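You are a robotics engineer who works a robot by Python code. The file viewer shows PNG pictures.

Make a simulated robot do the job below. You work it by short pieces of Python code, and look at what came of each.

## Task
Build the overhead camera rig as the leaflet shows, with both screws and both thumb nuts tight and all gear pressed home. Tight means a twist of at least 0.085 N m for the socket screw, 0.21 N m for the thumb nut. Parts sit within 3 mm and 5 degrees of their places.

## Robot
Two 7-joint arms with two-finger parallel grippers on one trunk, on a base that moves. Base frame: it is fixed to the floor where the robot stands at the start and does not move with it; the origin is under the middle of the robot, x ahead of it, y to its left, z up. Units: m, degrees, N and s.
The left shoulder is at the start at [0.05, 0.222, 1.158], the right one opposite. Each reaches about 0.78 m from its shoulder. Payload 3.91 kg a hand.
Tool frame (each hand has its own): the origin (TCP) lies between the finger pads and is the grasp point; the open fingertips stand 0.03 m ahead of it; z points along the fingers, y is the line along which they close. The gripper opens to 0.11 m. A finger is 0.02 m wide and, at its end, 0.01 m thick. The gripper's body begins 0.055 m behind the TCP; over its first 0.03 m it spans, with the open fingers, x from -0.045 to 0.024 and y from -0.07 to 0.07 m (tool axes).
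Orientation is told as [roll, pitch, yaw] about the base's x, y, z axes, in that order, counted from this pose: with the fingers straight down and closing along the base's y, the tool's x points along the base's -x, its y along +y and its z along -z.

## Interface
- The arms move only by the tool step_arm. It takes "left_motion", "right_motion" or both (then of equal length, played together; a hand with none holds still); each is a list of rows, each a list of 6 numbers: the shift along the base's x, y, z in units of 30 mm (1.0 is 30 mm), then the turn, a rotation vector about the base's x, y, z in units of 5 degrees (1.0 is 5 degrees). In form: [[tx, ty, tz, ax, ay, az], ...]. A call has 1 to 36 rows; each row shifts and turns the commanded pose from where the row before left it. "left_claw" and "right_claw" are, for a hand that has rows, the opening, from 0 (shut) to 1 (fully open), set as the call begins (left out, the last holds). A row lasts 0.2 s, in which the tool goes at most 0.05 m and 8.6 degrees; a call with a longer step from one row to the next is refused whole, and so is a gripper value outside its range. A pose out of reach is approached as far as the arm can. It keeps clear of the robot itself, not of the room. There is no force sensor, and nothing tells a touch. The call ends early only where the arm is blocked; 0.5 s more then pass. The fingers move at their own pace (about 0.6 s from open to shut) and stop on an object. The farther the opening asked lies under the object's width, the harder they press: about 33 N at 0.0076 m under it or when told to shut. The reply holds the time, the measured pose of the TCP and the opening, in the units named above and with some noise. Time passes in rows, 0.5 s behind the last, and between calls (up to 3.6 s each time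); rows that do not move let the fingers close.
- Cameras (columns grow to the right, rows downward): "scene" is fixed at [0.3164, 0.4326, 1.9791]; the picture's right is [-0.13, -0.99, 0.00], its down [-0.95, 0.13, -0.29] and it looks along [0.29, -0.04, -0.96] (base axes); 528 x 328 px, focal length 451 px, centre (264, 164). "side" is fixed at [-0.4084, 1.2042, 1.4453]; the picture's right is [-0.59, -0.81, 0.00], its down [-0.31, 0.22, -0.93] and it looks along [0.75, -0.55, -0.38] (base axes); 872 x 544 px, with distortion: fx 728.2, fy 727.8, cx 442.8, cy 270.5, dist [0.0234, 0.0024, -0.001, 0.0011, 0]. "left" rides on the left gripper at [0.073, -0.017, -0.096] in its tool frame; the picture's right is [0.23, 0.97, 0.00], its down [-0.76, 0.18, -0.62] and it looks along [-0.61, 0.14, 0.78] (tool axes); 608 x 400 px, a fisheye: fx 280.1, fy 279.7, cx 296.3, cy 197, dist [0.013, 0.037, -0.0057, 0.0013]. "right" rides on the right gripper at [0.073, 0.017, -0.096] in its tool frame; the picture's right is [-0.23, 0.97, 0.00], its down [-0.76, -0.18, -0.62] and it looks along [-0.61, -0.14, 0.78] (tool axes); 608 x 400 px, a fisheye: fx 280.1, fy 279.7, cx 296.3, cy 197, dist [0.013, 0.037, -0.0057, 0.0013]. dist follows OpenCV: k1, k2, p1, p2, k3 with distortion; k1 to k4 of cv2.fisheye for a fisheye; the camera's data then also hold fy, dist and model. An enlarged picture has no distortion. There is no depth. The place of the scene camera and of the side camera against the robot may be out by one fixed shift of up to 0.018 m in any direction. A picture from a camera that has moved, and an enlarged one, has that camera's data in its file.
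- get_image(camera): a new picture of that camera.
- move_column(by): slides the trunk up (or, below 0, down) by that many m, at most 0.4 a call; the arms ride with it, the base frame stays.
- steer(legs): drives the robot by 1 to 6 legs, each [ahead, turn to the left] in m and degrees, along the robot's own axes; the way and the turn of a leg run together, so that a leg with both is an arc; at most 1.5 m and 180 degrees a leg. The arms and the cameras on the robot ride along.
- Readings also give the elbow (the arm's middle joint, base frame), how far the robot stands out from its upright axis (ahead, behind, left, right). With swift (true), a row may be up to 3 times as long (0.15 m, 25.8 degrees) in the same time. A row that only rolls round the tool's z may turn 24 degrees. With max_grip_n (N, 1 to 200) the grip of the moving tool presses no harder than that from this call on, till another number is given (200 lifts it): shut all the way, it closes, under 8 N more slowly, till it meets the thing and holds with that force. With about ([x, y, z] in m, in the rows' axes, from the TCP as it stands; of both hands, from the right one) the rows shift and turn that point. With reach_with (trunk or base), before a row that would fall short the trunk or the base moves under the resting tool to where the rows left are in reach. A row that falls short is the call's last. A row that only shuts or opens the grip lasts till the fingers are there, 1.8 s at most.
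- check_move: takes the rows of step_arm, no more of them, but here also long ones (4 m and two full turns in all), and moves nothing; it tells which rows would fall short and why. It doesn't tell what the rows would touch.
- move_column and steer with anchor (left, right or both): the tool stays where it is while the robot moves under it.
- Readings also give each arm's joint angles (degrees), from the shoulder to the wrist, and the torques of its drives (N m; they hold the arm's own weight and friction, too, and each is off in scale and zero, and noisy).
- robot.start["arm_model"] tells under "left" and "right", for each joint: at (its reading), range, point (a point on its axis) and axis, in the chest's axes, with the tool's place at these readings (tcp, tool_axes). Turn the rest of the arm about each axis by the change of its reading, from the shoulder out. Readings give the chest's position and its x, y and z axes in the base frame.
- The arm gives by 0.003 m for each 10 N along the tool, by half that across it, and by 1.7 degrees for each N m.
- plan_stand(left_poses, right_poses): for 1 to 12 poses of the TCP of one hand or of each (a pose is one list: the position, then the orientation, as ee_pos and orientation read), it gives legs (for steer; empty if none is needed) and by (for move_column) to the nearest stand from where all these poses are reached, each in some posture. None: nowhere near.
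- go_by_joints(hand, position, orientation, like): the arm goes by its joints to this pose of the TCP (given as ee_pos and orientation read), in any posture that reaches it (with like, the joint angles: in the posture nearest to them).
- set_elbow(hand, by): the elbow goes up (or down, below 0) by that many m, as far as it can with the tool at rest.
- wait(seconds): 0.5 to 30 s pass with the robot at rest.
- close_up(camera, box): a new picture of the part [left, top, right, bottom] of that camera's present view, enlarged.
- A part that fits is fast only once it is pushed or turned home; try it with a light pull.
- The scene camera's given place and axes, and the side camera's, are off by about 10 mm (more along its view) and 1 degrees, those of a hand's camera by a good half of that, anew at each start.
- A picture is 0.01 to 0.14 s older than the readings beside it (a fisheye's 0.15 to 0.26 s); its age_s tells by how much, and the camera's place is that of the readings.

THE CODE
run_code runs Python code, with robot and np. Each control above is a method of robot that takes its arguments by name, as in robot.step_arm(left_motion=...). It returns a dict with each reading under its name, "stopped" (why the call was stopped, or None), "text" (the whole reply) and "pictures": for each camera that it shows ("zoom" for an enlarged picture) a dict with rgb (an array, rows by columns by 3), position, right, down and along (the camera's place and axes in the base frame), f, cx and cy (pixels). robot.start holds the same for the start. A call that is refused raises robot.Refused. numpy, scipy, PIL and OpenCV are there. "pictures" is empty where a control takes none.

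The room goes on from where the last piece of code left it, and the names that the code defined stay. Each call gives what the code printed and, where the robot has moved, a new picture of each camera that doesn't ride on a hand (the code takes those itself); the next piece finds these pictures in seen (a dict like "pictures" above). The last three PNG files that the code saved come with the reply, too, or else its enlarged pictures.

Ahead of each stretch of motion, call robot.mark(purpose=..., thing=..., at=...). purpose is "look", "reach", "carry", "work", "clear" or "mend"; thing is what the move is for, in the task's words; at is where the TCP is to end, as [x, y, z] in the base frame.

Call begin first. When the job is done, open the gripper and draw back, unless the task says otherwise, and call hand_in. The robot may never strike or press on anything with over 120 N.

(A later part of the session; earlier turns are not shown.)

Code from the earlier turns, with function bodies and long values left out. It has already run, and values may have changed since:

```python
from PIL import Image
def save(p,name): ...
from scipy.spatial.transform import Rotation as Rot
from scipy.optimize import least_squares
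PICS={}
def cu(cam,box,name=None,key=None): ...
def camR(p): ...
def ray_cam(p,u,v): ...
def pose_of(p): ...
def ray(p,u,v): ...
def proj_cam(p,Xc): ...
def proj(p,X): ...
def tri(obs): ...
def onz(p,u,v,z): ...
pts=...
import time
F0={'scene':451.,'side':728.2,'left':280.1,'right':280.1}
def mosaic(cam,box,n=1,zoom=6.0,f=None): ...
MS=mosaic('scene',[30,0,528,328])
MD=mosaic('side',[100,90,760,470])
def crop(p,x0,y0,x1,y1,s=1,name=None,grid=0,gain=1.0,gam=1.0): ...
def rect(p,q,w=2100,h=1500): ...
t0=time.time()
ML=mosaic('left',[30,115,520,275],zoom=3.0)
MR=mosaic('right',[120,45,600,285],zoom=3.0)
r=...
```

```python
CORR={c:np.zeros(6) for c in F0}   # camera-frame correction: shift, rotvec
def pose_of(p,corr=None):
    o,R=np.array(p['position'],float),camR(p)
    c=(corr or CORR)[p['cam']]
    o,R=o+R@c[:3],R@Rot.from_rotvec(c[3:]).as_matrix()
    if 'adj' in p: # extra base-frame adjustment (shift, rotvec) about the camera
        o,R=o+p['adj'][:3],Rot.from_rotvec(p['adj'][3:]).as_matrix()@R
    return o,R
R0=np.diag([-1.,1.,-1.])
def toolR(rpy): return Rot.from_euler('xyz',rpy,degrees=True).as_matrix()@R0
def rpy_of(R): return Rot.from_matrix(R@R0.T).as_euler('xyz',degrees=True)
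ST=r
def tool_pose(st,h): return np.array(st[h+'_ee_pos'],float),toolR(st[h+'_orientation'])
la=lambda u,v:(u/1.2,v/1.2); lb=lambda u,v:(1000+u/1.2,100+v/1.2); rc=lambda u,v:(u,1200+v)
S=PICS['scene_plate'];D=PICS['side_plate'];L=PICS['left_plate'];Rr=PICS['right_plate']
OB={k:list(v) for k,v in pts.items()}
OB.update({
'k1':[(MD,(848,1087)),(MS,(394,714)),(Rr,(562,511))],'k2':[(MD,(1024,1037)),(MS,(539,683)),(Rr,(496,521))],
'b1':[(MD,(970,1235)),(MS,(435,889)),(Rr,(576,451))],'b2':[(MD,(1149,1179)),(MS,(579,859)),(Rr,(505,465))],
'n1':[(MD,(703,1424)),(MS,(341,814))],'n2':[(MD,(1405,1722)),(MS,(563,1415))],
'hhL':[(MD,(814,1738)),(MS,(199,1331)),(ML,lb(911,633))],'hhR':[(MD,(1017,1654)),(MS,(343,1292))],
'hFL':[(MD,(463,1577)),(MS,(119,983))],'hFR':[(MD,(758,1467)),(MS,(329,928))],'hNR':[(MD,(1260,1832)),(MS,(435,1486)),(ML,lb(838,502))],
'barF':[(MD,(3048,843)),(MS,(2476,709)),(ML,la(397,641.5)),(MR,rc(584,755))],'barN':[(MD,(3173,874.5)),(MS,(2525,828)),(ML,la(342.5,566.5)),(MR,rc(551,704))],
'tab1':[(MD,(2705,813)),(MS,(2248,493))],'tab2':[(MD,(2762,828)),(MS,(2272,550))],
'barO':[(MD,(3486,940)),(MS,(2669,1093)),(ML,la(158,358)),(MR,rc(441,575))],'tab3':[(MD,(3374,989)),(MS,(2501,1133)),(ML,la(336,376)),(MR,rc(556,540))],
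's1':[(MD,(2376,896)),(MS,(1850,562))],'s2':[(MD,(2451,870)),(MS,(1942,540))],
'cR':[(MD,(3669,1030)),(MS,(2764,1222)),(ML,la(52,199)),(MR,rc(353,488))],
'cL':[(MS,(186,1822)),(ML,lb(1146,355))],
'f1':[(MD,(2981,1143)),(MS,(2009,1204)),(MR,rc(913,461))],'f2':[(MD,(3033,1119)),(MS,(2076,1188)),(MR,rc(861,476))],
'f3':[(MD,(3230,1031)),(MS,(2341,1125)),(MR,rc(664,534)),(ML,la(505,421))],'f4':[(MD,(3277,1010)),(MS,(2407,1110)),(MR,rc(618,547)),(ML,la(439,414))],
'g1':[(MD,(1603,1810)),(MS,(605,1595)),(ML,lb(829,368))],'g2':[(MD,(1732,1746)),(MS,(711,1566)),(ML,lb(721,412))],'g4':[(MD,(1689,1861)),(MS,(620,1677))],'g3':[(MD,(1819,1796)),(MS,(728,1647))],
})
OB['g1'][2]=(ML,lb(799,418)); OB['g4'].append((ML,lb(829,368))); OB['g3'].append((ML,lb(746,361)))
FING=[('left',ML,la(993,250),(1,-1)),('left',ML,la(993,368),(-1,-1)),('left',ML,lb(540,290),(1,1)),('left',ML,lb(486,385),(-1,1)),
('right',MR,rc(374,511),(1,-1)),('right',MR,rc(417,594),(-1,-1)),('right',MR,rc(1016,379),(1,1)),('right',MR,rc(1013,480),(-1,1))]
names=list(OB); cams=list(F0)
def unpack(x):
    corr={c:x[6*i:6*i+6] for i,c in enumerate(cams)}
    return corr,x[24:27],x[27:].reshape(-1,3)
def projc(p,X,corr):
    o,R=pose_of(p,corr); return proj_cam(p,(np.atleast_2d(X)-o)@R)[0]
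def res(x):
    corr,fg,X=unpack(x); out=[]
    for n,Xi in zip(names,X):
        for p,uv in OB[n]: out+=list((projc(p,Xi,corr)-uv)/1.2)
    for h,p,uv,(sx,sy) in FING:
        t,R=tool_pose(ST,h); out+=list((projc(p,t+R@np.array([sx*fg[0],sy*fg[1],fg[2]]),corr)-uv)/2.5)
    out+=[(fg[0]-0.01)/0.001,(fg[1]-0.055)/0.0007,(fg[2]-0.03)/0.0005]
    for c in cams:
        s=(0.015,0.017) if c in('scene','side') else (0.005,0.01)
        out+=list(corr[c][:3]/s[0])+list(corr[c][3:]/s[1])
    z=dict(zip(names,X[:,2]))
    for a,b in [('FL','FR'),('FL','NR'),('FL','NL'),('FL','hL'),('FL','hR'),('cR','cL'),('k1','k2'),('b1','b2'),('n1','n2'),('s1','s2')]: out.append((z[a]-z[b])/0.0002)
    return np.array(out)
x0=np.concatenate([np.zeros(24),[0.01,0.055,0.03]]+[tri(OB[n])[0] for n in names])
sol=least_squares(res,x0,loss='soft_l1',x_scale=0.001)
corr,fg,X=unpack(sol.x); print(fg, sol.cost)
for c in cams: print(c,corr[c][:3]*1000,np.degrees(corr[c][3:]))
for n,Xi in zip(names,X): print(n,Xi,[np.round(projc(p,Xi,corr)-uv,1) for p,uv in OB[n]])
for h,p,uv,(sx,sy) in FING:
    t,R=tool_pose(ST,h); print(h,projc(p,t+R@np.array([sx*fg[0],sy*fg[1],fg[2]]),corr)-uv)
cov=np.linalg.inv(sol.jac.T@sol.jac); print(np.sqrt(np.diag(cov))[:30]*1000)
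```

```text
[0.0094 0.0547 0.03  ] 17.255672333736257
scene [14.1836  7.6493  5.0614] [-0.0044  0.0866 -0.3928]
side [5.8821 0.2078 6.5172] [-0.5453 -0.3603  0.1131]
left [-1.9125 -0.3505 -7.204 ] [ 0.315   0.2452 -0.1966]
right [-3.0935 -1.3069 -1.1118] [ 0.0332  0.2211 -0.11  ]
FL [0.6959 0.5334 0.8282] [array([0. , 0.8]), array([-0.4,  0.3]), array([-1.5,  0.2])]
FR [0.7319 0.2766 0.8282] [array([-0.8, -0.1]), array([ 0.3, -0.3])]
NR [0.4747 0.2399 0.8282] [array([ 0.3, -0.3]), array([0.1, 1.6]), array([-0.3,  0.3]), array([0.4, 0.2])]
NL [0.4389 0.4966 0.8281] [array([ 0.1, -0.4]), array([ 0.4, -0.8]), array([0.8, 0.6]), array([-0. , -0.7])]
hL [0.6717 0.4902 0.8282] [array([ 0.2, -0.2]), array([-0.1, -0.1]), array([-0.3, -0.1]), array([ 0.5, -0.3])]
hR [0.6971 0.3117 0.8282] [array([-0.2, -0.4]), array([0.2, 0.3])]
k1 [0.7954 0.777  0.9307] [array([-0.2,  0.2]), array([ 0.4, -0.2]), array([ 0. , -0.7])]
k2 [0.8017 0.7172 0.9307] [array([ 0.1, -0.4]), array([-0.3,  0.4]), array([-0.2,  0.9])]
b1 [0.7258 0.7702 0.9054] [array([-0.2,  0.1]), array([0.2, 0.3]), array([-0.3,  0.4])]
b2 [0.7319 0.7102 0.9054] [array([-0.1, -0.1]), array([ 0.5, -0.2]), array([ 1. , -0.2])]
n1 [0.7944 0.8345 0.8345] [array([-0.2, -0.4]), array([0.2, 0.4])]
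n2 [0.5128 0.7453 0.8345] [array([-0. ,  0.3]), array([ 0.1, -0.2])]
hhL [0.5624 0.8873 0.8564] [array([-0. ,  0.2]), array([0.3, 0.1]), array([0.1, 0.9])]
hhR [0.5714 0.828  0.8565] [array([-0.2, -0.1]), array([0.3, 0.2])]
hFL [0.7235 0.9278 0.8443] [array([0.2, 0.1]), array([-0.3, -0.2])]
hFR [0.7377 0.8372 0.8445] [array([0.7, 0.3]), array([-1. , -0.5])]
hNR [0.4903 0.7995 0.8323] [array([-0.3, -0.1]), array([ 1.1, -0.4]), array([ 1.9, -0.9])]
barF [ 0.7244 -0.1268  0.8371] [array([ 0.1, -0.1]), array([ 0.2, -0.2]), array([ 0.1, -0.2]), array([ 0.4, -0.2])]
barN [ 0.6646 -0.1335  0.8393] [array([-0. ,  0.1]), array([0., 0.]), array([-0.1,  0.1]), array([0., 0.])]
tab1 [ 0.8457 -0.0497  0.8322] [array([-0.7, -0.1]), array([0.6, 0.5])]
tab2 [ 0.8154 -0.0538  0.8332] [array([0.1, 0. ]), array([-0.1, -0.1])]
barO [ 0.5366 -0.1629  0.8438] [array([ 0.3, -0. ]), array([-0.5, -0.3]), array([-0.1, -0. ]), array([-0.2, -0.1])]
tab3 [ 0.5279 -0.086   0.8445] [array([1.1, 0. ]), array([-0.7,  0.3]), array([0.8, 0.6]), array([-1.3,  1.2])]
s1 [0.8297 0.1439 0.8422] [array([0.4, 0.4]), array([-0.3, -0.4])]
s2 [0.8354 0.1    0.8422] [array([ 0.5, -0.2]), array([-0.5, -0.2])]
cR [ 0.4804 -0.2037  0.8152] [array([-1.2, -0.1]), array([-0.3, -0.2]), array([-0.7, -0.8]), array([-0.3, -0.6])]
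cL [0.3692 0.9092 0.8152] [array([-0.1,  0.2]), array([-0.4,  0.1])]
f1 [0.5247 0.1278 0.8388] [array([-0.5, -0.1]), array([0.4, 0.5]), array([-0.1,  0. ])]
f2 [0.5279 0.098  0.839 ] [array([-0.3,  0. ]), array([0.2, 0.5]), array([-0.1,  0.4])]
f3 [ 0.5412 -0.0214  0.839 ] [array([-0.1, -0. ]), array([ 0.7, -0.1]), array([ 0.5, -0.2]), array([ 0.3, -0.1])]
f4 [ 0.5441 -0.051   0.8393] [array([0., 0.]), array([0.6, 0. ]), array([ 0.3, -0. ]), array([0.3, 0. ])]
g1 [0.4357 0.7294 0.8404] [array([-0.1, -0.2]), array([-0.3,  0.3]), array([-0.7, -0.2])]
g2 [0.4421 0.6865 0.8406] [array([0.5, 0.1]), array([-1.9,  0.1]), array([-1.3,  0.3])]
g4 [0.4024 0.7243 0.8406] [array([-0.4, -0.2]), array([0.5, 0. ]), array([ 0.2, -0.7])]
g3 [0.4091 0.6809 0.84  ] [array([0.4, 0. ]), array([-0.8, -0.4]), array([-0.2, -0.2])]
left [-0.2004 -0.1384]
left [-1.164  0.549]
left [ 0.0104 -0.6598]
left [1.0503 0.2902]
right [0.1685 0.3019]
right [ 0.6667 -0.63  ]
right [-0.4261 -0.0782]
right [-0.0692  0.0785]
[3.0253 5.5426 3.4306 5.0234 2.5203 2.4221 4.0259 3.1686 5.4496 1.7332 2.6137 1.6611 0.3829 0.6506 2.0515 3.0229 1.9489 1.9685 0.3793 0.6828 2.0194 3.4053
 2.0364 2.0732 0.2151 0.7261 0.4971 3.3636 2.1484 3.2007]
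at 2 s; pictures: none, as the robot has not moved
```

```python
src=r'''
import numpy as np, cv2
from scipy.spatial.transform import Rotation as Rot
from scipy.optimize import least_squares
from scipy.ndimage import map_coordinates
P={}; MODELS={}; INST={}
PK=['x','y','z','rx','ry','rz']
def eul(a): return Rot.from_euler('xyz',a,degrees=True).as_matrix()
def inst(name,model,pos,rpy=(0,0,0),parent=None):
    INST[name]=dict(model=model,parent=parent)
    for k,v in zip(PK,list(pos)+list(rpy)): P[name+'.'+k]=float(v)
def local_pose(name,Q=None):
    Q=Q or P; v=[Q[name+'.'+k] for k in PK]; return np.array(v[:3]),eul(v[3:])
def ipose(name,pic=None,Q=None):
    t,R=local_pose(name,Q); par=INST[name]['parent']
    if par is None: return t,R
    if par in('left','right'): T,S=hand_pose(pic,par,Q)
    else: T,S=ipose(par,pic,Q)
    return T+S@t,S@R
def hand_pose(pic,h,Q=None):
    return tool_pose(pic['st'] if pic is not None else ST,h)
def cam_pose(p,Q=None):
    Q=Q or P; c=p['cam']
    if c in('left','right') and 'st' in p:
        T,S=hand_pose(p,c,Q); o,R=T+S@MOUNT[c][0],S@MOUNT[c][1]
    else: o,R=np.array(p['position'],float),camR(p)
    v=np.array([Q['cam.%s.%d'%(c,i)] for i in range(6)])
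    o,R=o+R@v[:3],R@Rot.from_rotvec(np.radians(v[3:])).as_matrix()
    return o,R
def pose_of(p,corr=None): return cam_pose(p)
class Dm:
    def __init__(s,m,Q): s.m=m; s.Q=Q
    def __getattr__(s,k): return s.Q[s.m+':'+k]
def model(name,fn,**d):
    MODELS[name]=fn
    for k,v in d.items(): P[name+':'+k]=v
def prims(name,Q=None):
    m=INST[name]['model']; return MODELS[m](Dm(m,Q or P))
def seg(a,b,n):
    s=((np.arange(n)+.5)/n*0.84+0.08)[:,None]; a=np.array(a,float); b=np.array(b,float)
    return a+(b-a)*s,np.repeat(((b-a)/max(np.linalg.norm(b-a),1e-9))[None],n,0)
def circ(cx,cy,z,r,n=36):
    a=(np.arange(n)+.5)/n*2*np.pi
    return np.stack([cx+r*np.cos(a),cy+r*np.sin(a),z+0*a],1),np.stack([-np.sin(a),np.cos(a),0*a],1)
def samples(pr,oc):
    Xs=[];Ts=[];Ks=[]
    def add(xt,k=0): Xs.append(xt[0]);Ts.append(xt[1]);Ks.append(np.full(len(xt[0]),k))
    for q in pr:
        k=q[0]
        if k=='box':
            x0,x1,y0,y1,z0,z1=q[1:7]; o=q[7] if len(q)>7 else 'tbv'; n=q[8] if len(q)>8 else 10
            for z,c in((z1,'t'),(z0,'b')):
                if c in o:
                    for a,b in(((x0,y0),(x1,y0)),((x1,y0),(x1,y1)),((x1,y1),(x0,y1)),((x0,y1),(x0,y0))): add(seg(a+(z,),b+(z,),n))
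            if 'v' in o:
                for a in((x0,y0),(x1,y0),(x1,y1),(x0,y1)): add(seg(a+(z0,),a+(z1,),5))
        elif k=='cyl':
            cx,cy,r,z0,z1=q[1:6]; o=q[6] if len(q)>6 else 'tbs'; n=q[7] if len(q)>7 else 12
            if 't' in o: add(circ(cx,cy,z1,r))
            if 'b' in o: add(circ(cx,cy,z0,r))
            if 's' in o:
                dx,dy=oc[0]-cx,oc[1]-cy; d=np.hypot(dx,dy); a0=np.arctan2(dy,dx); da=np.arccos(min(r/max(d,1e-9),1))
                for a in(a0+da,a0-da):
                    x,y=cx+r*np.cos(a),cy+r*np.sin(a); add(seg((x,y,z0),(x,y,z1),n))
        elif k=='circ': add(circ(*q[1:]))
        elif k=='ring': add(circ(*q[1:]),1)
        elif k=='line': add(seg(q[1],q[2],q[3] if len(q)>3 else 10))
    if not Xs: return np.zeros((0,3)),np.zeros((0,3)),np.zeros(0)
    return np.concatenate(Xs),np.concatenate(Ts),np.concatenate(Ks)
def hits(pr,X,oc,g):
    D=oc-X; D=np.where(np.abs(D)<1e-12,1e-12,D); H=np.zeros(len(X),bool)
    for q in pr:
        if q[0]=='box':
            lo=np.array(q[1:7:2])-g; hi=np.array(q[2:7:2])+g
            a=(lo-X)/D; b=(hi-X)/D; t0=np.minimum(a,b).max(1); t1=np.maximum(a,b).min(1)
            H|=(t1>np.maximum(t0,0))&(t0<1)
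        elif q[0]=='cyl':
            cx,cy,r,z0,z1=q[1:6]; r=r+g
            px,py=X[:,0]-cx,X[:,1]-cy; A=D[:,0]**2+D[:,1]**2; B=px*D[:,0]+py*D[:,1]; C=px*px+py*py-r*r
            dis=B*B-A*C; s=np.sqrt(np.maximum(dis,0)); a=(z0-g-X[:,2])/D[:,2]; b=(z1+g-X[:,2])/D[:,2]
            t0=np.maximum((-B-s)/A,np.minimum(a,b)); t1=np.minimum((-B+s)/A,np.maximum(a,b))
            H|=(dis>0)&(t1>np.maximum(t0,0))&(t0<1)
    return H
def grip_prims(op,fixed):
    h=op/2
    pr=[('box',-.0105,.0105,h,h+.011,-.055,.03),('box',-.0105,.0105,-h-.011,-h,-.055,.03),('box',-.0105,.0105,h,h+.018,-.055,.0),('box',-.0105,.0105,-h-.018,-h,-.055,.0),
        ('box',-.022,.0225,-.066,.066,-.11,-.054)]
    if fixed: pr+=[('cyl',0,0,.045,-.25,-.11),('box',.04,.1,-.04,.04,-.14,-.08),('box',-.06,0,-.025,.025,-.15,-.1)]
    return pr
def visible(pic,Xw,o,occ):
    V=np.ones(len(Xw),bool)
    for n in occ:
        t,R=ipose(n,pic); V&=~hits(prims(n),(Xw-t)@R,(o-t)@R,-0.00025)
    if 'st' in pic and not pic.get('nogrip'):
        for h in('left','right'):
            t,R=hand_pose(pic,h); V&=~hits(grip_prims(pic['st'][h+'_opening'],pic['cam']!=h),(Xw-t)@R,(o-t)@R,0.0005)
    return V
def iproj(pic,n,Q=None,cp=None):
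    o,Rc=cp or cam_pose(pic,Q); t,R=ipose(n,pic,Q)
    X,T,K=samples(prims(n,Q),(o-t)@R); Xw=X@R.T+t
    return Xw,T@R.T,K,o,Rc
def measure(pic,n,occ,rad,thr=4.):
    Xw,T,K,o,Rc=iproj(pic,n)
    if len(Xw)==0: return None
    Xc=(Xw-o)@Rc; uv=proj_cam(pic,Xc); t2=proj_cam(pic,Xc+1e-4*T@Rc)-uv; t2/=np.maximum(np.linalg.norm(t2,axis=1,keepdims=True),1e-12)
    nn=np.stack([-t2[:,1],t2[:,0]],1); h,w=pic['rgb'].shape[:2]; m=rad+4
    ok=(Xc[:,2]>0.02)&(uv[:,0]>m)&(uv[:,0]<w-m)&(uv[:,1]>m)&(uv[:,1]<h-m)&visible(pic,Xw,o,set(occ)|{n})
    for (x0,y0,x1,y1) in pic.get('mask',[]): ok&=~((uv[:,0]>x0)&(uv[:,0]<x1)&(uv[:,1]>y0)&(uv[:,1]<y1))
    idx=np.where(ok)[0]
    if len(idx)==0: return None
    if '_f' not in pic: pic['_f']=cv2.GaussianBlur(np.sqrt(pic['rgb'].astype(np.float32)+4)*16,(0,0),0.8)
    im=pic['_f']; s=np.arange(-rad-2,rad+2.01,0.5); tt=np.arange(-2,2.1,1.)
    G=uv[idx,None,None,:]+nn[idx,None,None,:]*s[None,:,None,None]+t2[idx,None,None,:]*tt[None,None,:,None]-0.5
    V=np.stack([map_coordinates(im[...,c],[G[...,1],G[...,0]],order=1).mean(2) for c in range(3)],-1)
    g=np.linalg.norm(V[:,2:]-V[:,:-2],axis=2)/np.sqrt(3); sc=s[1:-1]
    I=[];M=[]
    for j,i in enumerate(idx):
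        if K[i]==1:
            b=V[j].mean(1); b=np.clip(b-(np.median(b)+b.max())/2,0,None)
            if b.max()<8 or b[0]>0 or b[-1]>0: continue
            I.append(i); M.append((b*s).sum()/b.sum()); continue
        gj=g[j]; pk=np.where((gj[1:-1]>=gj[:-2])&(gj[1:-1]>gj[2:])&(np.abs(sc[1:-1])<=rad))[0]+1
        if len(pk)==0: continue
        k=pk[np.argmax(gj[pk]*np.exp(-0.5*(sc[pk]/(0.7*rad))**2))]
        if gj[k]<thr: continue
        I.append(i); M.append(sc[k]+0.25*(gj[k-1]-gj[k+1])/(gj[k-1]-2*gj[k]+gj[k+1]-1e-9))
    if not I: return None
    I=np.array(I); return dict(pic=pic,n=n,I=I,uv=uv[I]+nn[I]*np.array(M)[:,None],nn=nn[I],idx=idx,uv0=uv)
def mres(m,Q):
    Xw,T,K,o,Rc=iproj(m['pic'],m['n'],Q); uv=proj_cam(m['pic'],(Xw[m['I']]-o)@Rc)
    return ((uv-m['uv'])*m['nn']).sum(1)*m['pic'].get('w',1.)
def stepof(k):
    l=k.split('.')[-1]
    return 1e-3 if l in('rx','ry','rz','3','4','5') and ':' not in k else 1e-5
def deps(m):
    d={'cam.'+m['pic']['cam']+'.',INST[m['n']]['model']+':'}; n=m['n']
    while n in INST: d.add(n+'.'); n=INST[n]['parent']
    return tuple(d)
def fit(views,free,rads=(8,5,3,3),occ=(),prior=None,extra=None,verbose=True,thr=4.):
    """views: [(pic,[instances])]; free: parameter names; prior: {name:(mean,sigma)}"""
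    prior=dict(prior or {}); free=list(free)
    for rad in rads:
        ms=[m for m in (measure(p,n,set(occ)|set(ns)|set(p.get('occ',())),rad*p.get('rs',1),thr) for p,ns in views for n in ns) if m]
        for it in range(3):
            rs=[mres(m,P) for m in ms]; Js=[np.zeros((len(r),len(free))) for r in rs]; dp=[deps(m) for m in ms]
            e0=np.array(extra(P)) if extra else np.zeros(0); Je=np.zeros((len(e0),len(free)))
            for j,k in enumerate(free):
                Q=dict(P); h=stepof(k); Q[k]+=h
                for m,r,J,d in zip(ms,rs,Js,dp):
                    if k.startswith(d): J[:,j]=(mres(m,Q)-r)/h
                if extra: Je[:,j]=(np.array(extra(Q))-e0)/h
            r=np.concatenate(rs); J=np.concatenate(Js); c=max(0.7,rad/4.); dx=np.zeros(len(free))
            for irls in range(6):
                w=1/(1+((r+J@dx)/c)**2)
                A=(J*w[:,None]).T@J+Je.T@Je; b=-(J*w[:,None]).T@r-Je.T@e0
                for j,k in enumerate(free):
                    mu,sg=prior.get(k,(P[k],stepof(k)*1000 if stepof(k)<1e-4 else 10.))
                    A[j,j]+=1/sg**2; b[j]+=(mu-P[k])/sg**2
                dx=np.linalg.solve(A,b)
            for k,d in zip(free,dx): P[k]+=d
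    sd=np.sqrt(np.diag(np.linalg.inv(A)))
    if verbose:
        print(' '.join('%s=%.2f(%.2f)'%(k,P[k]*(1000 if stepof(k)<1e-4 else 1),s*(1000 if stepof(k)<1e-4 else 1)) for k,s in zip(free,sd)))
        print('  ',' '.join('%s/%s n=%d/%d mad=%.2f'%(m['pic']['cam'],m['n'],len(m['I']),len(m['idx']),np.median(np.abs(mres(m,P)))) for m in ms))
    return ms
def F(n,ks='x y z rx ry rz'): return [n+'.'+k for k in ks.split()]
def FD(m,ks): return [m+':'+k for k in ks.split()]
def FC(c): return ['cam.%s.%d'%(c,i) for i in range(6)]
def overlay(pic,ns,occ=(),size=600,pad=25,gam=0.7,box=None,col=(0,255,0)):
    pts=[]
    for n in ns:
        Xw,T,K,o,Rc=iproj(pic,n); Xc=(Xw-o)@Rc; v=visible(pic,Xw,o,set(occ)|set(ns))&(Xc[:,2]>0.02); pts.append(proj_cam(pic,Xc[v]))
    pts=np.concatenate(pts) if pts else np.zeros((0,2)); h,w=pic['rgb'].shape[:2]
    pts=pts[(pts[:,0]>0)&(pts[:,0]<w)&(pts[:,1]>0)&(pts[:,1]<h)]
    if box is None:
        box=[0,0,w,h] if len(pts)==0 else [max(pts[:,0].min()-pad,0),max(pts[:,1].min()-pad,0),min(pts[:,0].max()+pad,w),min(pts[:,1].max()+pad,h)]
    x0,y0,x1,y1=[int(b) for b in box]; s=size/max(x1-x0,y1-y0)
    im=crop(pic,x0,y0,x1,y1,s,gam=gam)['rgb'].copy()
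    for u,v in pts: cv2.circle(im,(int(((u-x0)*s-.5)*16),int(((v-y0)*s-.5)*16)),18,col,-1,cv2.LINE_AA,4)
    return im
def sheet(ims,name,cols=None):
    cols=cols or len(ims); rows=[]
    for i in range(0,len(ims),cols):
        r=ims[i:i+cols]; H=max(a.shape[0] for a in r); rows.append(np.concatenate([np.pad(a,((0,H-a.shape[0]),(0,4),(0,0))) for a in r],1))
    W=max(a.shape[1] for a in rows); Image.fromarray(np.concatenate([np.pad(a,((0,4),(0,W-a.shape[1]),(0,0))) for a in rows],0)).save(name)
'''
open('lib1.py','w').write(src); exec(src)
MOUNT={}
for h,pp in(('left',ML),('right',MR)):
    t,R=tool_pose(ST,h); MOUNT[h]=((np.array(pp['position'])-t)@R,R.T@camR(pp)); print(MOUNT[h])
for c in cams:
    for i in range(6): P['cam.%s.%d'%(c,i)]=float(corr[c][i] if i<3 else np.degrees(corr[c][i]))
for pp in(MS,MD,ML,MR,L,Rr): pp['st']=ST
# models (z=0 at the part's underside, axes as in the finished rig)
model('plate',lambda d:[('box',-d.L,d.L,-d.L,d.L,-d.T,0,'t',20),('ring',d.cx,0,0,d.r1,60),('ring',d.cx,0,0,d.r2,36),('circ',d.px,d.hy,0,d.hr,16),('circ',d.px,-d.hy,0,d.hr,16),
   ('cyl',d.px,d.py,d.pr,0,d.ph,'s',4),('cyl',d.px,-d.py,d.pr,0,d.ph,'s',4)],L=.13,T=.012,cx=-.02,r1=.09,r2=.036,px=.1,hy=.09,hr=.003,py=.06,pr=.003,ph=.008)
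inst('plate','plate',(.58535,.3866,.8282),(0,0,7.98))
def B(p,u,v,z,n=None):
    X=onz(p,u,v,z)
    if n: t,R=ipose(n); return (X-t)@R
    return X
print(B(MS,1406,1202,.8282,'plate'),B(MS,1199,1206,.8282,'plate'),B(MS,1323,1204,.8282,'plate'))
sheet([overlay(MS,['plate']),overlay(MD,['plate'],size=800)],'a.png')
```

```text
(array([ 0.0712, -0.016 , -0.0932]), array([[ 0.2272, -0.7626, -0.6056],
       [ 0.9738,  0.1767,  0.1429],
       [-0.0019, -0.6223,  0.7828]]))
(array([ 0.0727,  0.0166, -0.0955]), array([[-0.2277, -0.7619, -0.6063],
       [ 0.9737, -0.1779, -0.1422],
       [ 0.0005, -0.6227,  0.7824]]))
[-0.0252  0.0003  0.    ] [-0.0036  0.087   0.    ] [-0.0167  0.0351  0.    ]
at 2 s; pictures: a.png
```

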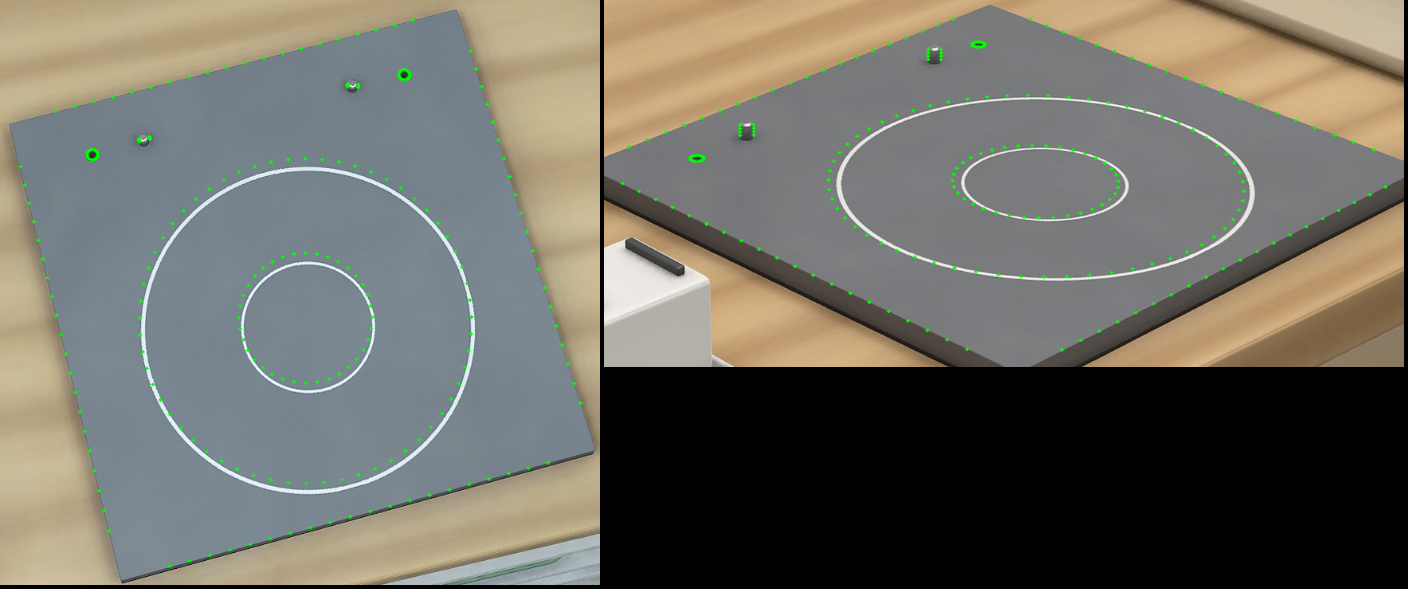

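```python
d1=lambda u,v:(MD,(400+u,980+v)); d2=lambda u,v:(MD,(1100+u,1150+v)); s1=lambda u,v:(MS,(80+u,620+v)); d3=lambda u,v:(MD,(2100+u,650+v)); s3=lambda u,v:(MS,(1680+u,240+v))
def T(*o): return tri(list(o))[0]
def frame_from(o,xdir,ydir):
    x=xdir/np.linalg.norm(xdir); z=np.cross(x,ydir); z/=np.linalg.norm(z); return o,np.stack([x,np.cross(z,x),z],1)
H={'blkFL':T(d1(323,752),s1(75,682)),'blkFR':T(d1(634,627),s1(293,622)),'blkNR':T(d1(706,681),s1(309,700)),'blkNL':T(d1(397,812),s1(90,764)),
'brass':T(d1(409,652),s1(177,568)),'steel':T(d1(644,778),s1(208,831)),'lens':T(d1(284,595),s1(159,420)),'r1':T(d1(130,577),s1(70,377)),'r2':T(d1(232,655),s1(91,494)),'r3':T(d1(331,503),s1(216,340)),'r4':T(d1(433,575),s1(233,452)),
'r5':T(d1(197,558),s1(116,367)),'r6':T(d1(292,637),s1(138,485))}
XX=dict(zip(names,X))
for k in('hhL','hhR','hFL','hFR','hNR'): H[k]=XX[k]
H['FLbot']=T(d1(66,632),s1(45,372)); H['NRbot']=T(d1(860,888),s1(364,866))
o,R=frame_from((H['hhL']+H['hhR'])/2,H['hNR']-H['hFR'],H['hFR']-H['hFL']); print('head',o,Rot.from_matrix(R).as_euler('xyz',degrees=True))
for k,v in H.items(): print(k,(v-o)@R*1000)
HEAD0=(o,R)
for nm,q in {'lightL':[(d1(601,397),s1(331,420)),(d1(794,333),s1(481,388)),(d1(829,356),s1(488,434)),(d1(637,423),s1(335,467)),(d1(648,446),s1(335,484)),(d1(857,375),s1(502,450))],
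 'lightR':[(d1(903,294),s1(570,368)),(d1(1075,236),s1(717,337)),(d1(1114,257),s1(726,383)),(d1(941,317),s1(577,416))],
 'white':[(d1(757,493),s1(355,611)),(d1(951,424),s1(506,578)),(d1(957,427),s1(508,585)),(d1(762,497),s1(356,618))],
 'orange':[(d1(1064,381),s1(599,558)),(d1(1242,319),s1(750,525))],
 'cam':[(d2(530,308),s1(638,728)),(d2(633,370),s1(655,845)),(d2(790,305),s1(790,815)),(d2(686,250),s1(772,700)),(d2(566,295),s1(657,741)),(d2(637,335),s1(668,817)),(d2(679,252),s1(754,719)),(d2(750,289),s1(766,795)),(d2(790,425),s1(806,824))],
 'wind':[(d2(260,641),s1(362,957))],'mic':[(d1(813,82),s1(629,57))],
 'col':[(d3(835,448),s3(297,939)),(d3(858,457),s3(302,964)),(d3(1202,308),s3(773,852)),(d3(1184,300),s3(765,829)),(d3(426,259),s3(284,385)),(d3(527,222),s3(410,357)),(d3(458,268),s3(294,420)),(d3(557,231),s3(420,392))],
 'bar':[(d3(658,131),s3(623,260)),(d3(1263,286),s3(854,838)),(d3(721,122),s3(727,218)),(d3(730,153),s3(686,291)),(d3(1203,316),s3(794,824))],
 'key':[(d3(211,236),s3(161,242)),(d3(308,166),s3(327,138))]}.items():
    print(nm); 
    for a in q: x,e=tri(list(a)); print('  ',x,e*1000)
```

```text
head [0.5669 0.8576 0.8565] [   0.1246    2.7855 -171.3248]
blkFL [-17.1458 -45.6907   0.3604]
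blkFR [-17.1377  45.9606   0.0872]
blkNR [16.7294 46.1041 -1.0515]
blkNL [ 18.2074 -45.3505  -0.265 ]
brass [-55.3554   0.5016  -6.8406]
steel [60.4332  0.2401 10.366 ]
lens [-125.1965    0.0128  -20.1901]
r1 [-152.3237  -31.3943  -13.8685]
r2 [-98.0631 -30.5532 -14.0591]
r3 [-152.5397   31.2006  -14.646 ]
r4 [-99.6566  31.1199 -14.2045]
r5 [-151.7197  -11.8922  -15.1297]
r6 [-97.8922 -12.1556 -16.2892]
hhL [ -0.0415 -29.9897   0.0387]
hhR [ 0.0415 29.9897 -0.0387]
hFL [-164.6251  -45.7718  -20.1432]
hFR [-164.9559   45.9078  -20.1432]
hNR [ 85.5909  45.9078 -20.1432]
FLbot [-163.2183  -47.3208  -30.0817]
NRbot [ 84.9514  45.6804 -31.4741]
lightL
   [0.6674 0.7875 0.8875] [0.0645 0.0645]
   [0.6735 0.725  0.8874] [0.119 0.119]
   [0.6534 0.7233 0.8872] [0.2701 0.2701]
   [0.6467 0.7861 0.8874] [0.2098 0.2098]
   [0.6401 0.7869 0.8835] [0.9679 0.9679]
   [0.6469 0.7186 0.8825] [0.2797 0.2797]
lightR
   [0.6774 0.6877 0.888 ] [0.1024 0.1024]
   [0.6835 0.626  0.8879] [0.0743 0.0743]
   [0.6631 0.6237 0.8878] [0.2937 0.2937]
   [0.6562 0.6859 0.888 ] [0.0846 0.0846]
white
   [0.5842 0.7786 0.8895] [0.0293 0.0293]
   [0.5903 0.7171 0.8894] [0.1767 0.1767]
   [0.5874 0.7166 0.8894] [0.0112 0.0112]
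   [0.5814 0.7784 0.8894] [0.0771 0.0771]
orange
   [0.5939 0.6792 0.89  ] [0.0488 0.0488]
   [0.6    0.617  0.8895] [0.1749 0.1749]
cam
   [0.5226 0.6677 0.8856] [0.3016 0.3016]
   [0.4751 0.6637 0.8857] [0.139 0.139]
   [0.4803 0.6097 0.8862] [0.2889 0.2889]
   [0.5274 0.6136 0.885 ] [0.0974 0.0974]
   [0.5158 0.6597 0.8899] [0.0633 0.0633]
   [0.4846 0.6567 0.8901] [0.225 0.225]
   [0.5198 0.6206 0.8896] [0.0102 0.0102]
   [0.4886 0.6176 0.8902] [0.0697 0.0697]
   [0.4816 0.6098 0.8483] [0.0954 0.0954]
wind
   [0.4494 0.7891 0.8609] [0.872 0.872]
mic
   [0.808  0.6524 0.9042] [0.2917 0.2917]
col
   [0.5334 0.1435 0.8566] [0.4787 0.4787]
   [0.5226 0.1436 0.857 ] [0.3564 0.3564]
   [ 0.546  -0.0651  0.856 ] [0.1602 0.1602]
   [ 0.5555 -0.0647  0.8564] [0.9195 0.9195]
   [0.7943 0.0963 0.8369] [0.1503 0.1503]
   [0.8007 0.0364 0.8375] [0.1581 0.1581]
   [0.7761 0.0956 0.8384] [0.3559 0.3559]
   [0.7827 0.0362 0.8388] [0.6884 0.6884]
bar
   [ 0.833  -0.068   0.8461] [0.3087 0.3087]
   [ 0.5475 -0.1012  0.8561] [0.2133 0.2133]
   [ 0.8545 -0.1276  0.8322] [0.0167 0.0167]
   [ 0.8197 -0.0987  0.8337] [0.6221 0.6221]
   [ 0.5591 -0.0824  0.8448] [0.4716 0.4716]
key
   [0.8759 0.1387 0.8317] [0.5549 0.5549]
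   [0.9202 0.0505 0.8308] [0.0978 0.0978]
at 2 s; pictures: none, as the robot has not moved
```

```python
def inst(name,model,pos,rpy=(0,0,0),parent=None,pre=None):
    INST[name]=dict(model=model,parent=parent,pre=np.eye(3) if pre is None else pre)
    for k,v in zip(PK,list(pos)+list(rpy)): P[name+'.'+k]=float(v)
def local_pose(name,Q=None):
    Q=Q or P; v=[Q[name+'.'+k] for k in PK]; return np.array(v[:3]),eul(v[3:])@INST[name]['pre']
inst('plate','plate',(.58535,.3866,.8282),(0,0,7.98)); P['plate:cx']=-.025
def m_head(d):
    pr=[('box',d.x0,d.x1,-d.W,d.W,0,d.T,'tv',14),('box',-d.bx,d.bx,-d.W,d.W,d.T,d.H,'tv'),('circ',0,d.s,d.H,d.hr),('circ',0,-d.s,d.H,d.hr),('circ',d.lx,0,d.T,d.lr),
        ('cyl',d.mx,0,d.mr,d.T,d.T+d.mh,'s',5),('cyl',d.wx,0,d.wr,d.T,d.T+d.wh,'s',8)]
    for s in(1,-1):
        a,b=sorted((s*d.by,s*(d.by-d.bt))); pr.append(('box',d.lx-d.bl,d.lx+d.bl,a,b,d.T,d.T+d.bh,'t',6))
        a,b=sorted((s*d.bi,s*(d.by-d.bt)))
        pr+=[('box',d.lx-d.bl,d.lx-d.bl+d.bt,a,b,d.T,d.T+d.bh,'t',3),('box',d.lx+d.bl-d.bt,d.lx+d.bl,a,b,d.T,d.T+d.bh,'t',3)]
    return pr
model('head',m_head,x0=-.165,x1=.085,W=.046,T=.012,bx=.0175,H=.032,s=.03,hr=.0088,lx=-.125,lr=.021,mx=-.055,mr=.004,mh=.012,wx=.06,wr=.004,wh=.029,by=.0312,bt=.003,bl=.0278,bi=.012,bh=.006)
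inst('head0','head',HEAD0[0]-HEAD0[1][:,2]*.032,Rot.from_matrix(HEAD0[1]).as_euler('xyz',degrees=True))
model('col',lambda d:[('box',-d.w,d.w,-d.l,d.l,0,d.T,'tbv',14)]+[('cyl',0,s*d.s,d.r,d.T,d.H-.001,'s',20) for s in(1,-1)]+[('cyl',0,s*d.s,d.sr,d.H,d.SH-.002,'s',5) for s in(1,-1)]
      +[('circ',0,y,z,d.hr,16) for y in(d.py,-d.py,d.hy,-d.hy) for z in(0,d.T)],w=.018,l=.105,T=.012,s=.03,r=.008,H=.2555,sr=.004,SH=.272,hr=.0033,py=.06,hy=.09)
inst('col0','col',(.5345,.0383,.839),(0,0.2,6.2),pre=eul((0,90,0)))
def m_bar(d):
    pr=[('box',-d.w,d.w,-d.l,d.l,0,d.T,'t',20),('circ',0,d.s,d.T,d.hr),('circ',0,-d.s,d.T,d.hr)]
    for s in(1,-1):
        a,b=sorted((s*d.l,s*d.ti)); pr+=[('box',d.tx,-d.w,a,b,0,d.T,'tv',6),('cyl',d.px,s*d.py,d.pr,d.T,d.T+d.ph,'s',5)]
    return pr
model('bar',m_bar,w=.016,l=.16,T=.012,s=.03,hr=.0088,ti=.129,tx=-.061,px=-.045,py=.144,pr=.0045,ph=.012)
o,R=frame_from((XX['barF']+XX['barN'])/2,np.array([.8545,-.1276,.8322])-XX['tab1'],XX['barF']-XX['barN'])
inst('bar0','bar',o-R[:,2]*.012,Rot.from_matrix(R).as_euler('xyz',degrees=True)); print(local_pose('bar0'))
ZT=.821
model('blue',lambda d:[('cyl',0,0,d.r,0,d.H,'tbs'),('circ',0,0,d.H,d.ri)],r=.0115,ri=.0087,H=.085)
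model('black',lambda d:[('cyl',0,0,d.r,0,d.H,'tbs'),('circ',0,0,d.H,d.ri)],r=.0115,ri=.0087,H=.11)
for k,m,hh in(('b1','blue',.085),('b2','blue',.085),('k1','black',.11),('k2','black',.11)): inst(k+'_0',m,XX[k]-[0,0,hh])
BIG=['plate','head0','col0','bar0','b1_0','b2_0','k1_0','k2_0']
sheet([overlay(MS,['head0']),overlay(MD,['head0'],size=800),overlay(MS,['col0','bar0']),overlay(MD,['col0','bar0'],size=900)],'a.png',2)
```

```text
(array([ 0.6941, -0.1302,  0.8262]), array([[ 0.1123,  0.993 ,  0.0366],
       [-0.9937,  0.1122,  0.0043],
       [ 0.0002, -0.0369,  0.9993]]))
at 2 s; pictures: a.png
```

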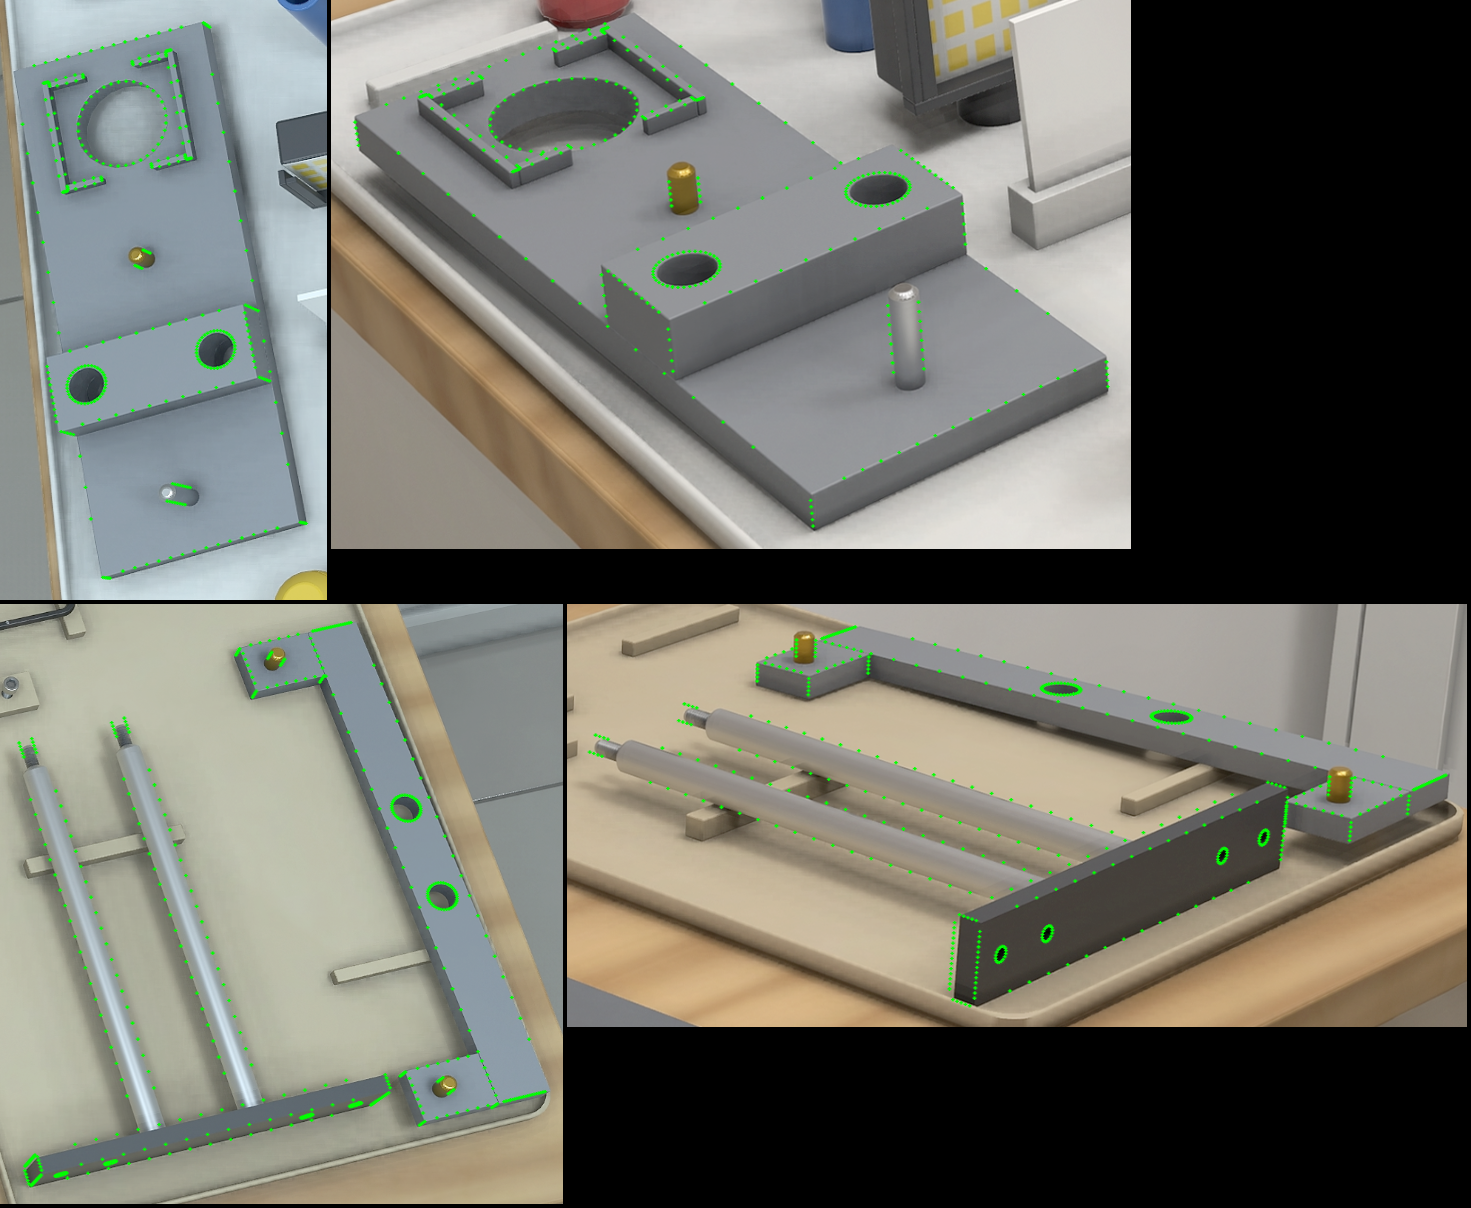

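```python
P['col:T']=.0105;P['col:SH']=.262;P['col:H']=.245;P['col:l']=.105
t0=time.time()
V2=lambda ns:[(MS,ns),(MD,ns)]
fit(V2(['plate']),F('plate','x y z rz')+FD('plate','L cx r1 r2 px hy hr py pr'),rads=(5,4,3));
fit(V2(['head0']),F('head0')+FD('head','x0 x1 W bx H s hr lx lr mx mr wx wr by bl bh'),rads=(4,3,2));
fit(V2(['col0']),F('col0')+FD('col','w l T s r sr hr py hy'),rads=(4,3,2));
fit(V2(['bar0']),F('bar0')+FD('bar','w l s hr ti tx px py pr'),rads=(4,3,2));
fit(V2(['b1_0','b2_0','k1_0','k2_0']),sum([F(k,'x y z') for k in['b1_0','b2_0','k1_0','k2_0']],[])+FD('blue','r ri H')+FD('black','r ri H'),rads=(4,3,2));
print(time.time()-t0)
sheet([overlay(MS,['col0'],size=700,box=[1940,570,2160,700]),overlay(MD,['col0'],size=700,box=[2500,840,2750,980]),overlay(MS,['b1_0','b2_0','k1_0','k2_0']),overlay(MD,['b1_0','b2_0','k1_0','k2_0'])],'a.png',2)
```

```text
plate.x=584.98(0.07) plate.y=386.71(0.04) plate.z=828.39(0.05) plate.rz=8.15(0.03) plate:L=130.05(0.04) plate:cx=-24.96(0.08) plate:r1=89.30(0.05) plate:r2=35.55(0.06) plate:px=100.14(0.11) plate:hy=90.15(0.09) plate:hr=3.18(0.07) plate:py=59.69(0.12) plate:pr=2.45(0.10)
   scene/plate n=224/224 mad=0.16 side/plate n=222/224 mad=0.52
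head0.x=568.15(0.05) head0.y=857.70(0.03) head0.z=824.44(0.07) head0.rx=0.17(0.05) head0.ry=2.84(0.03) head0.rz=-171.28(0.02) head:x0=-165.26(0.12) head:x1=84.99(0.10) head:W=45.90(0.04) head:bx=17.89(0.07) head:H=32.06(0.08) head:s=30.03(0.04) head:hr=7.92(0.03) head:lx=-125.11(0.09) head:lr=21.47(0.06) head:mx=-56.14(0.13) head:mr=3.88(0.07) head:wx=60.09(0.11) head:wr=3.96(0.06) head:by=31.79(0.05) head:bl=27.61(0.07) head:bh=5.97(0.08)
   scene/head0 n=326/353 mad=0.15 side/head0 n=287/350 mad=0.17
col0.x=534.46(0.05) col0.y=38.24(0.07) col0.z=838.69(0.06) col0.rx=-0.05(0.04) col0.ry=0.16(0.03) col0.rz=6.30(0.02) col:w=18.02(0.07) col:l=105.06(0.10) col:T=9.92(0.08) col:s=30.03(0.05) col:r=7.45(0.04) col:sr=3.84(0.08) col:hr=3.24(0.06) col:py=59.96(0.13) col:hy=89.97(0.14)
   scene/col0 n=211/263 mad=0.08 side/col0 n=235/255 mad=0.10
bar0.x=693.77(0.05) bar0.y=-130.21(0.06) bar0.z=826.19(0.05) bar0.rx=-2.21(0.03) bar0.ry=-0.16(0.10) bar0.rz=-83.52(0.04) bar:w=16.00(0.07) bar:l=160.26(0.07) bar:s=30.04(0.07) bar:hr=8.08(0.05) bar:ti=128.45(0.11) bar:tx=-61.87(0.13) bar:px=-46.15(0.15) bar:py=144.19(0.11) bar:pr=4.84(0.07)
   scene/bar0 n=247/250 mad=0.22 side/bar0 n=220/246 mad=0.18
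b1_0.x=725.53(0.07) b1_0.y=770.05(0.04) b1_0.z=820.32(0.12) b2_0.x=731.52(0.07) b2_0.y=710.32(0.04) b2_0.z=820.38(0.13) k1_0.x=795.28(0.07) k1_0.y=777.15(0.04) k1_0.z=820.26(0.10) k2_0.x=801.27(0.07) k2_0.y=717.35(0.04) k2_0.z=820.30(0.12) blue:r=10.94(0.03) blue:ri=7.86(0.04) blue:H=84.97(0.12) black:r=10.87(0.03) black:ri=7.87(0.04) black:H=110.13(0.10)
   scene/b1_0 n=115/116 mad=0.18 scene/b2_0 n=114/117 mad=0.14 scene/k1_0 n=115/116 mad=0.10 scene/k2_0 n=116/116 mad=0.11 side/b1_0 n=102/116 mad=0.34 side/b2_0 n=93/116 mad=0.34 side/k1_0 n=116/116 mad=0.23 side/k2_0 n=100/116 mad=0.28
3.5404274463653564
at 2 s; pictures: a.png
```

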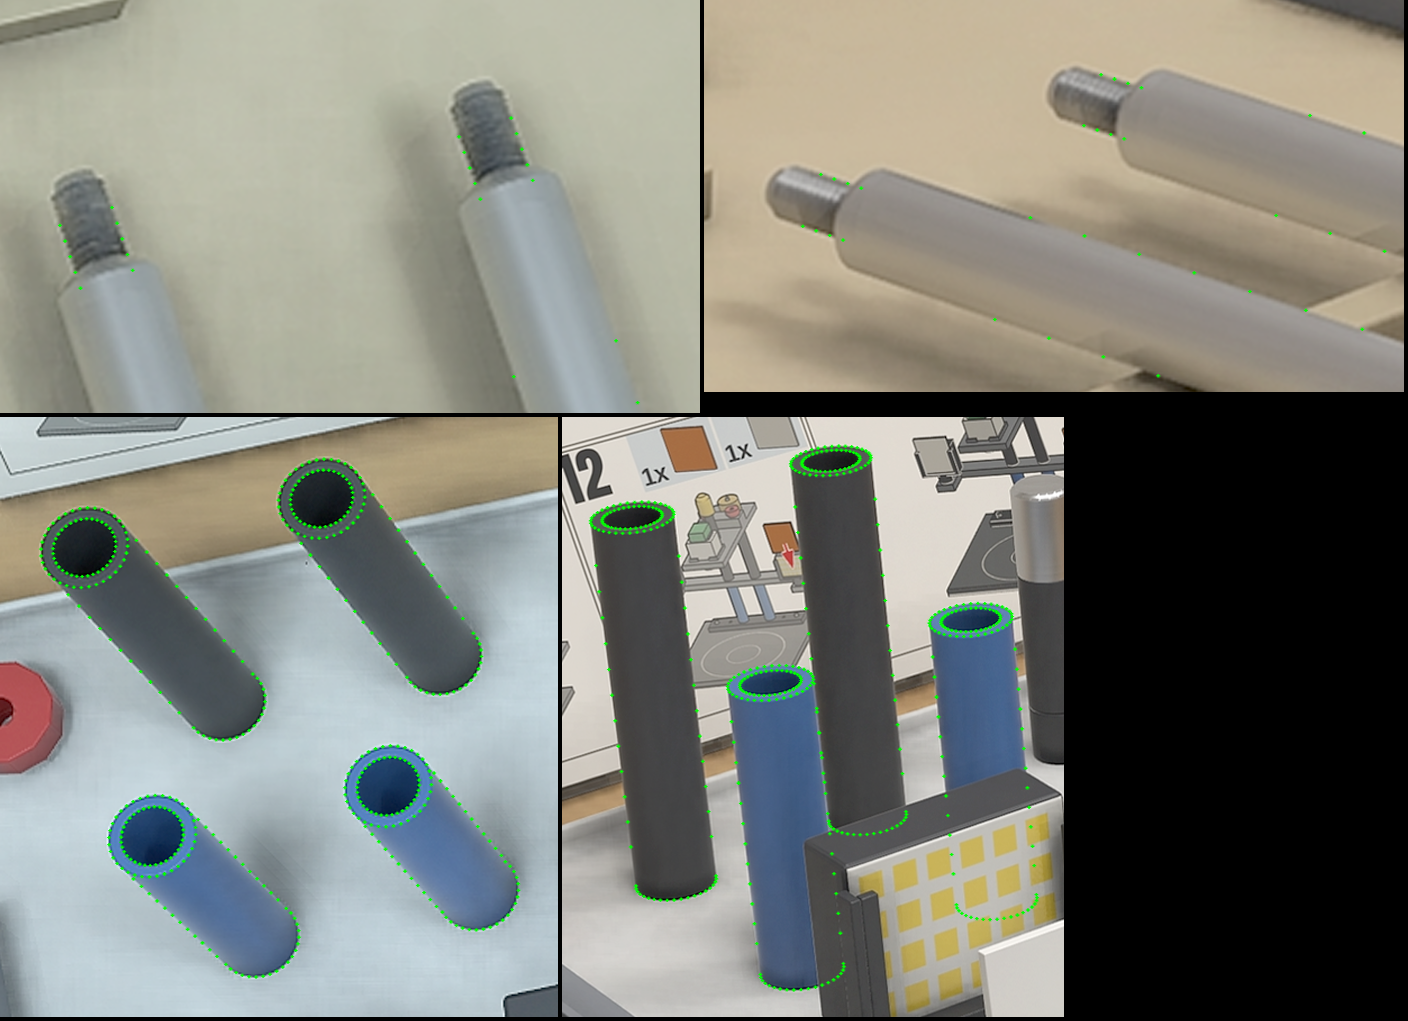

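```python
def C(p,x0,y0,x1,y1,s,gam=0.7): return crop(p,x0,y0,x1,y1,s,gam=gam)['rgb']
sheet([C(MD,980,1290,1290,1600,2.2,.5),C(MS,390,990,630,1150,3,.5),C(MD,2330,850,2490,970,4),C(MS,1810,510,1980,610,4)],'a.png',2)
sheet([C(MD,1330,1670,1490,1810,4),C(MS,510,1360,620,1470,5),C(MD,1900,1210,2000,1290,6),C(MD,1170,1030,1330,1420,1.5),C(MD,1290,1750,1450,1980,2.5),C(MD,1230,1260,1350,1420,3.5)],'b.png',3)
```

```text
at 2 s; pictures: a.png, b.png
```

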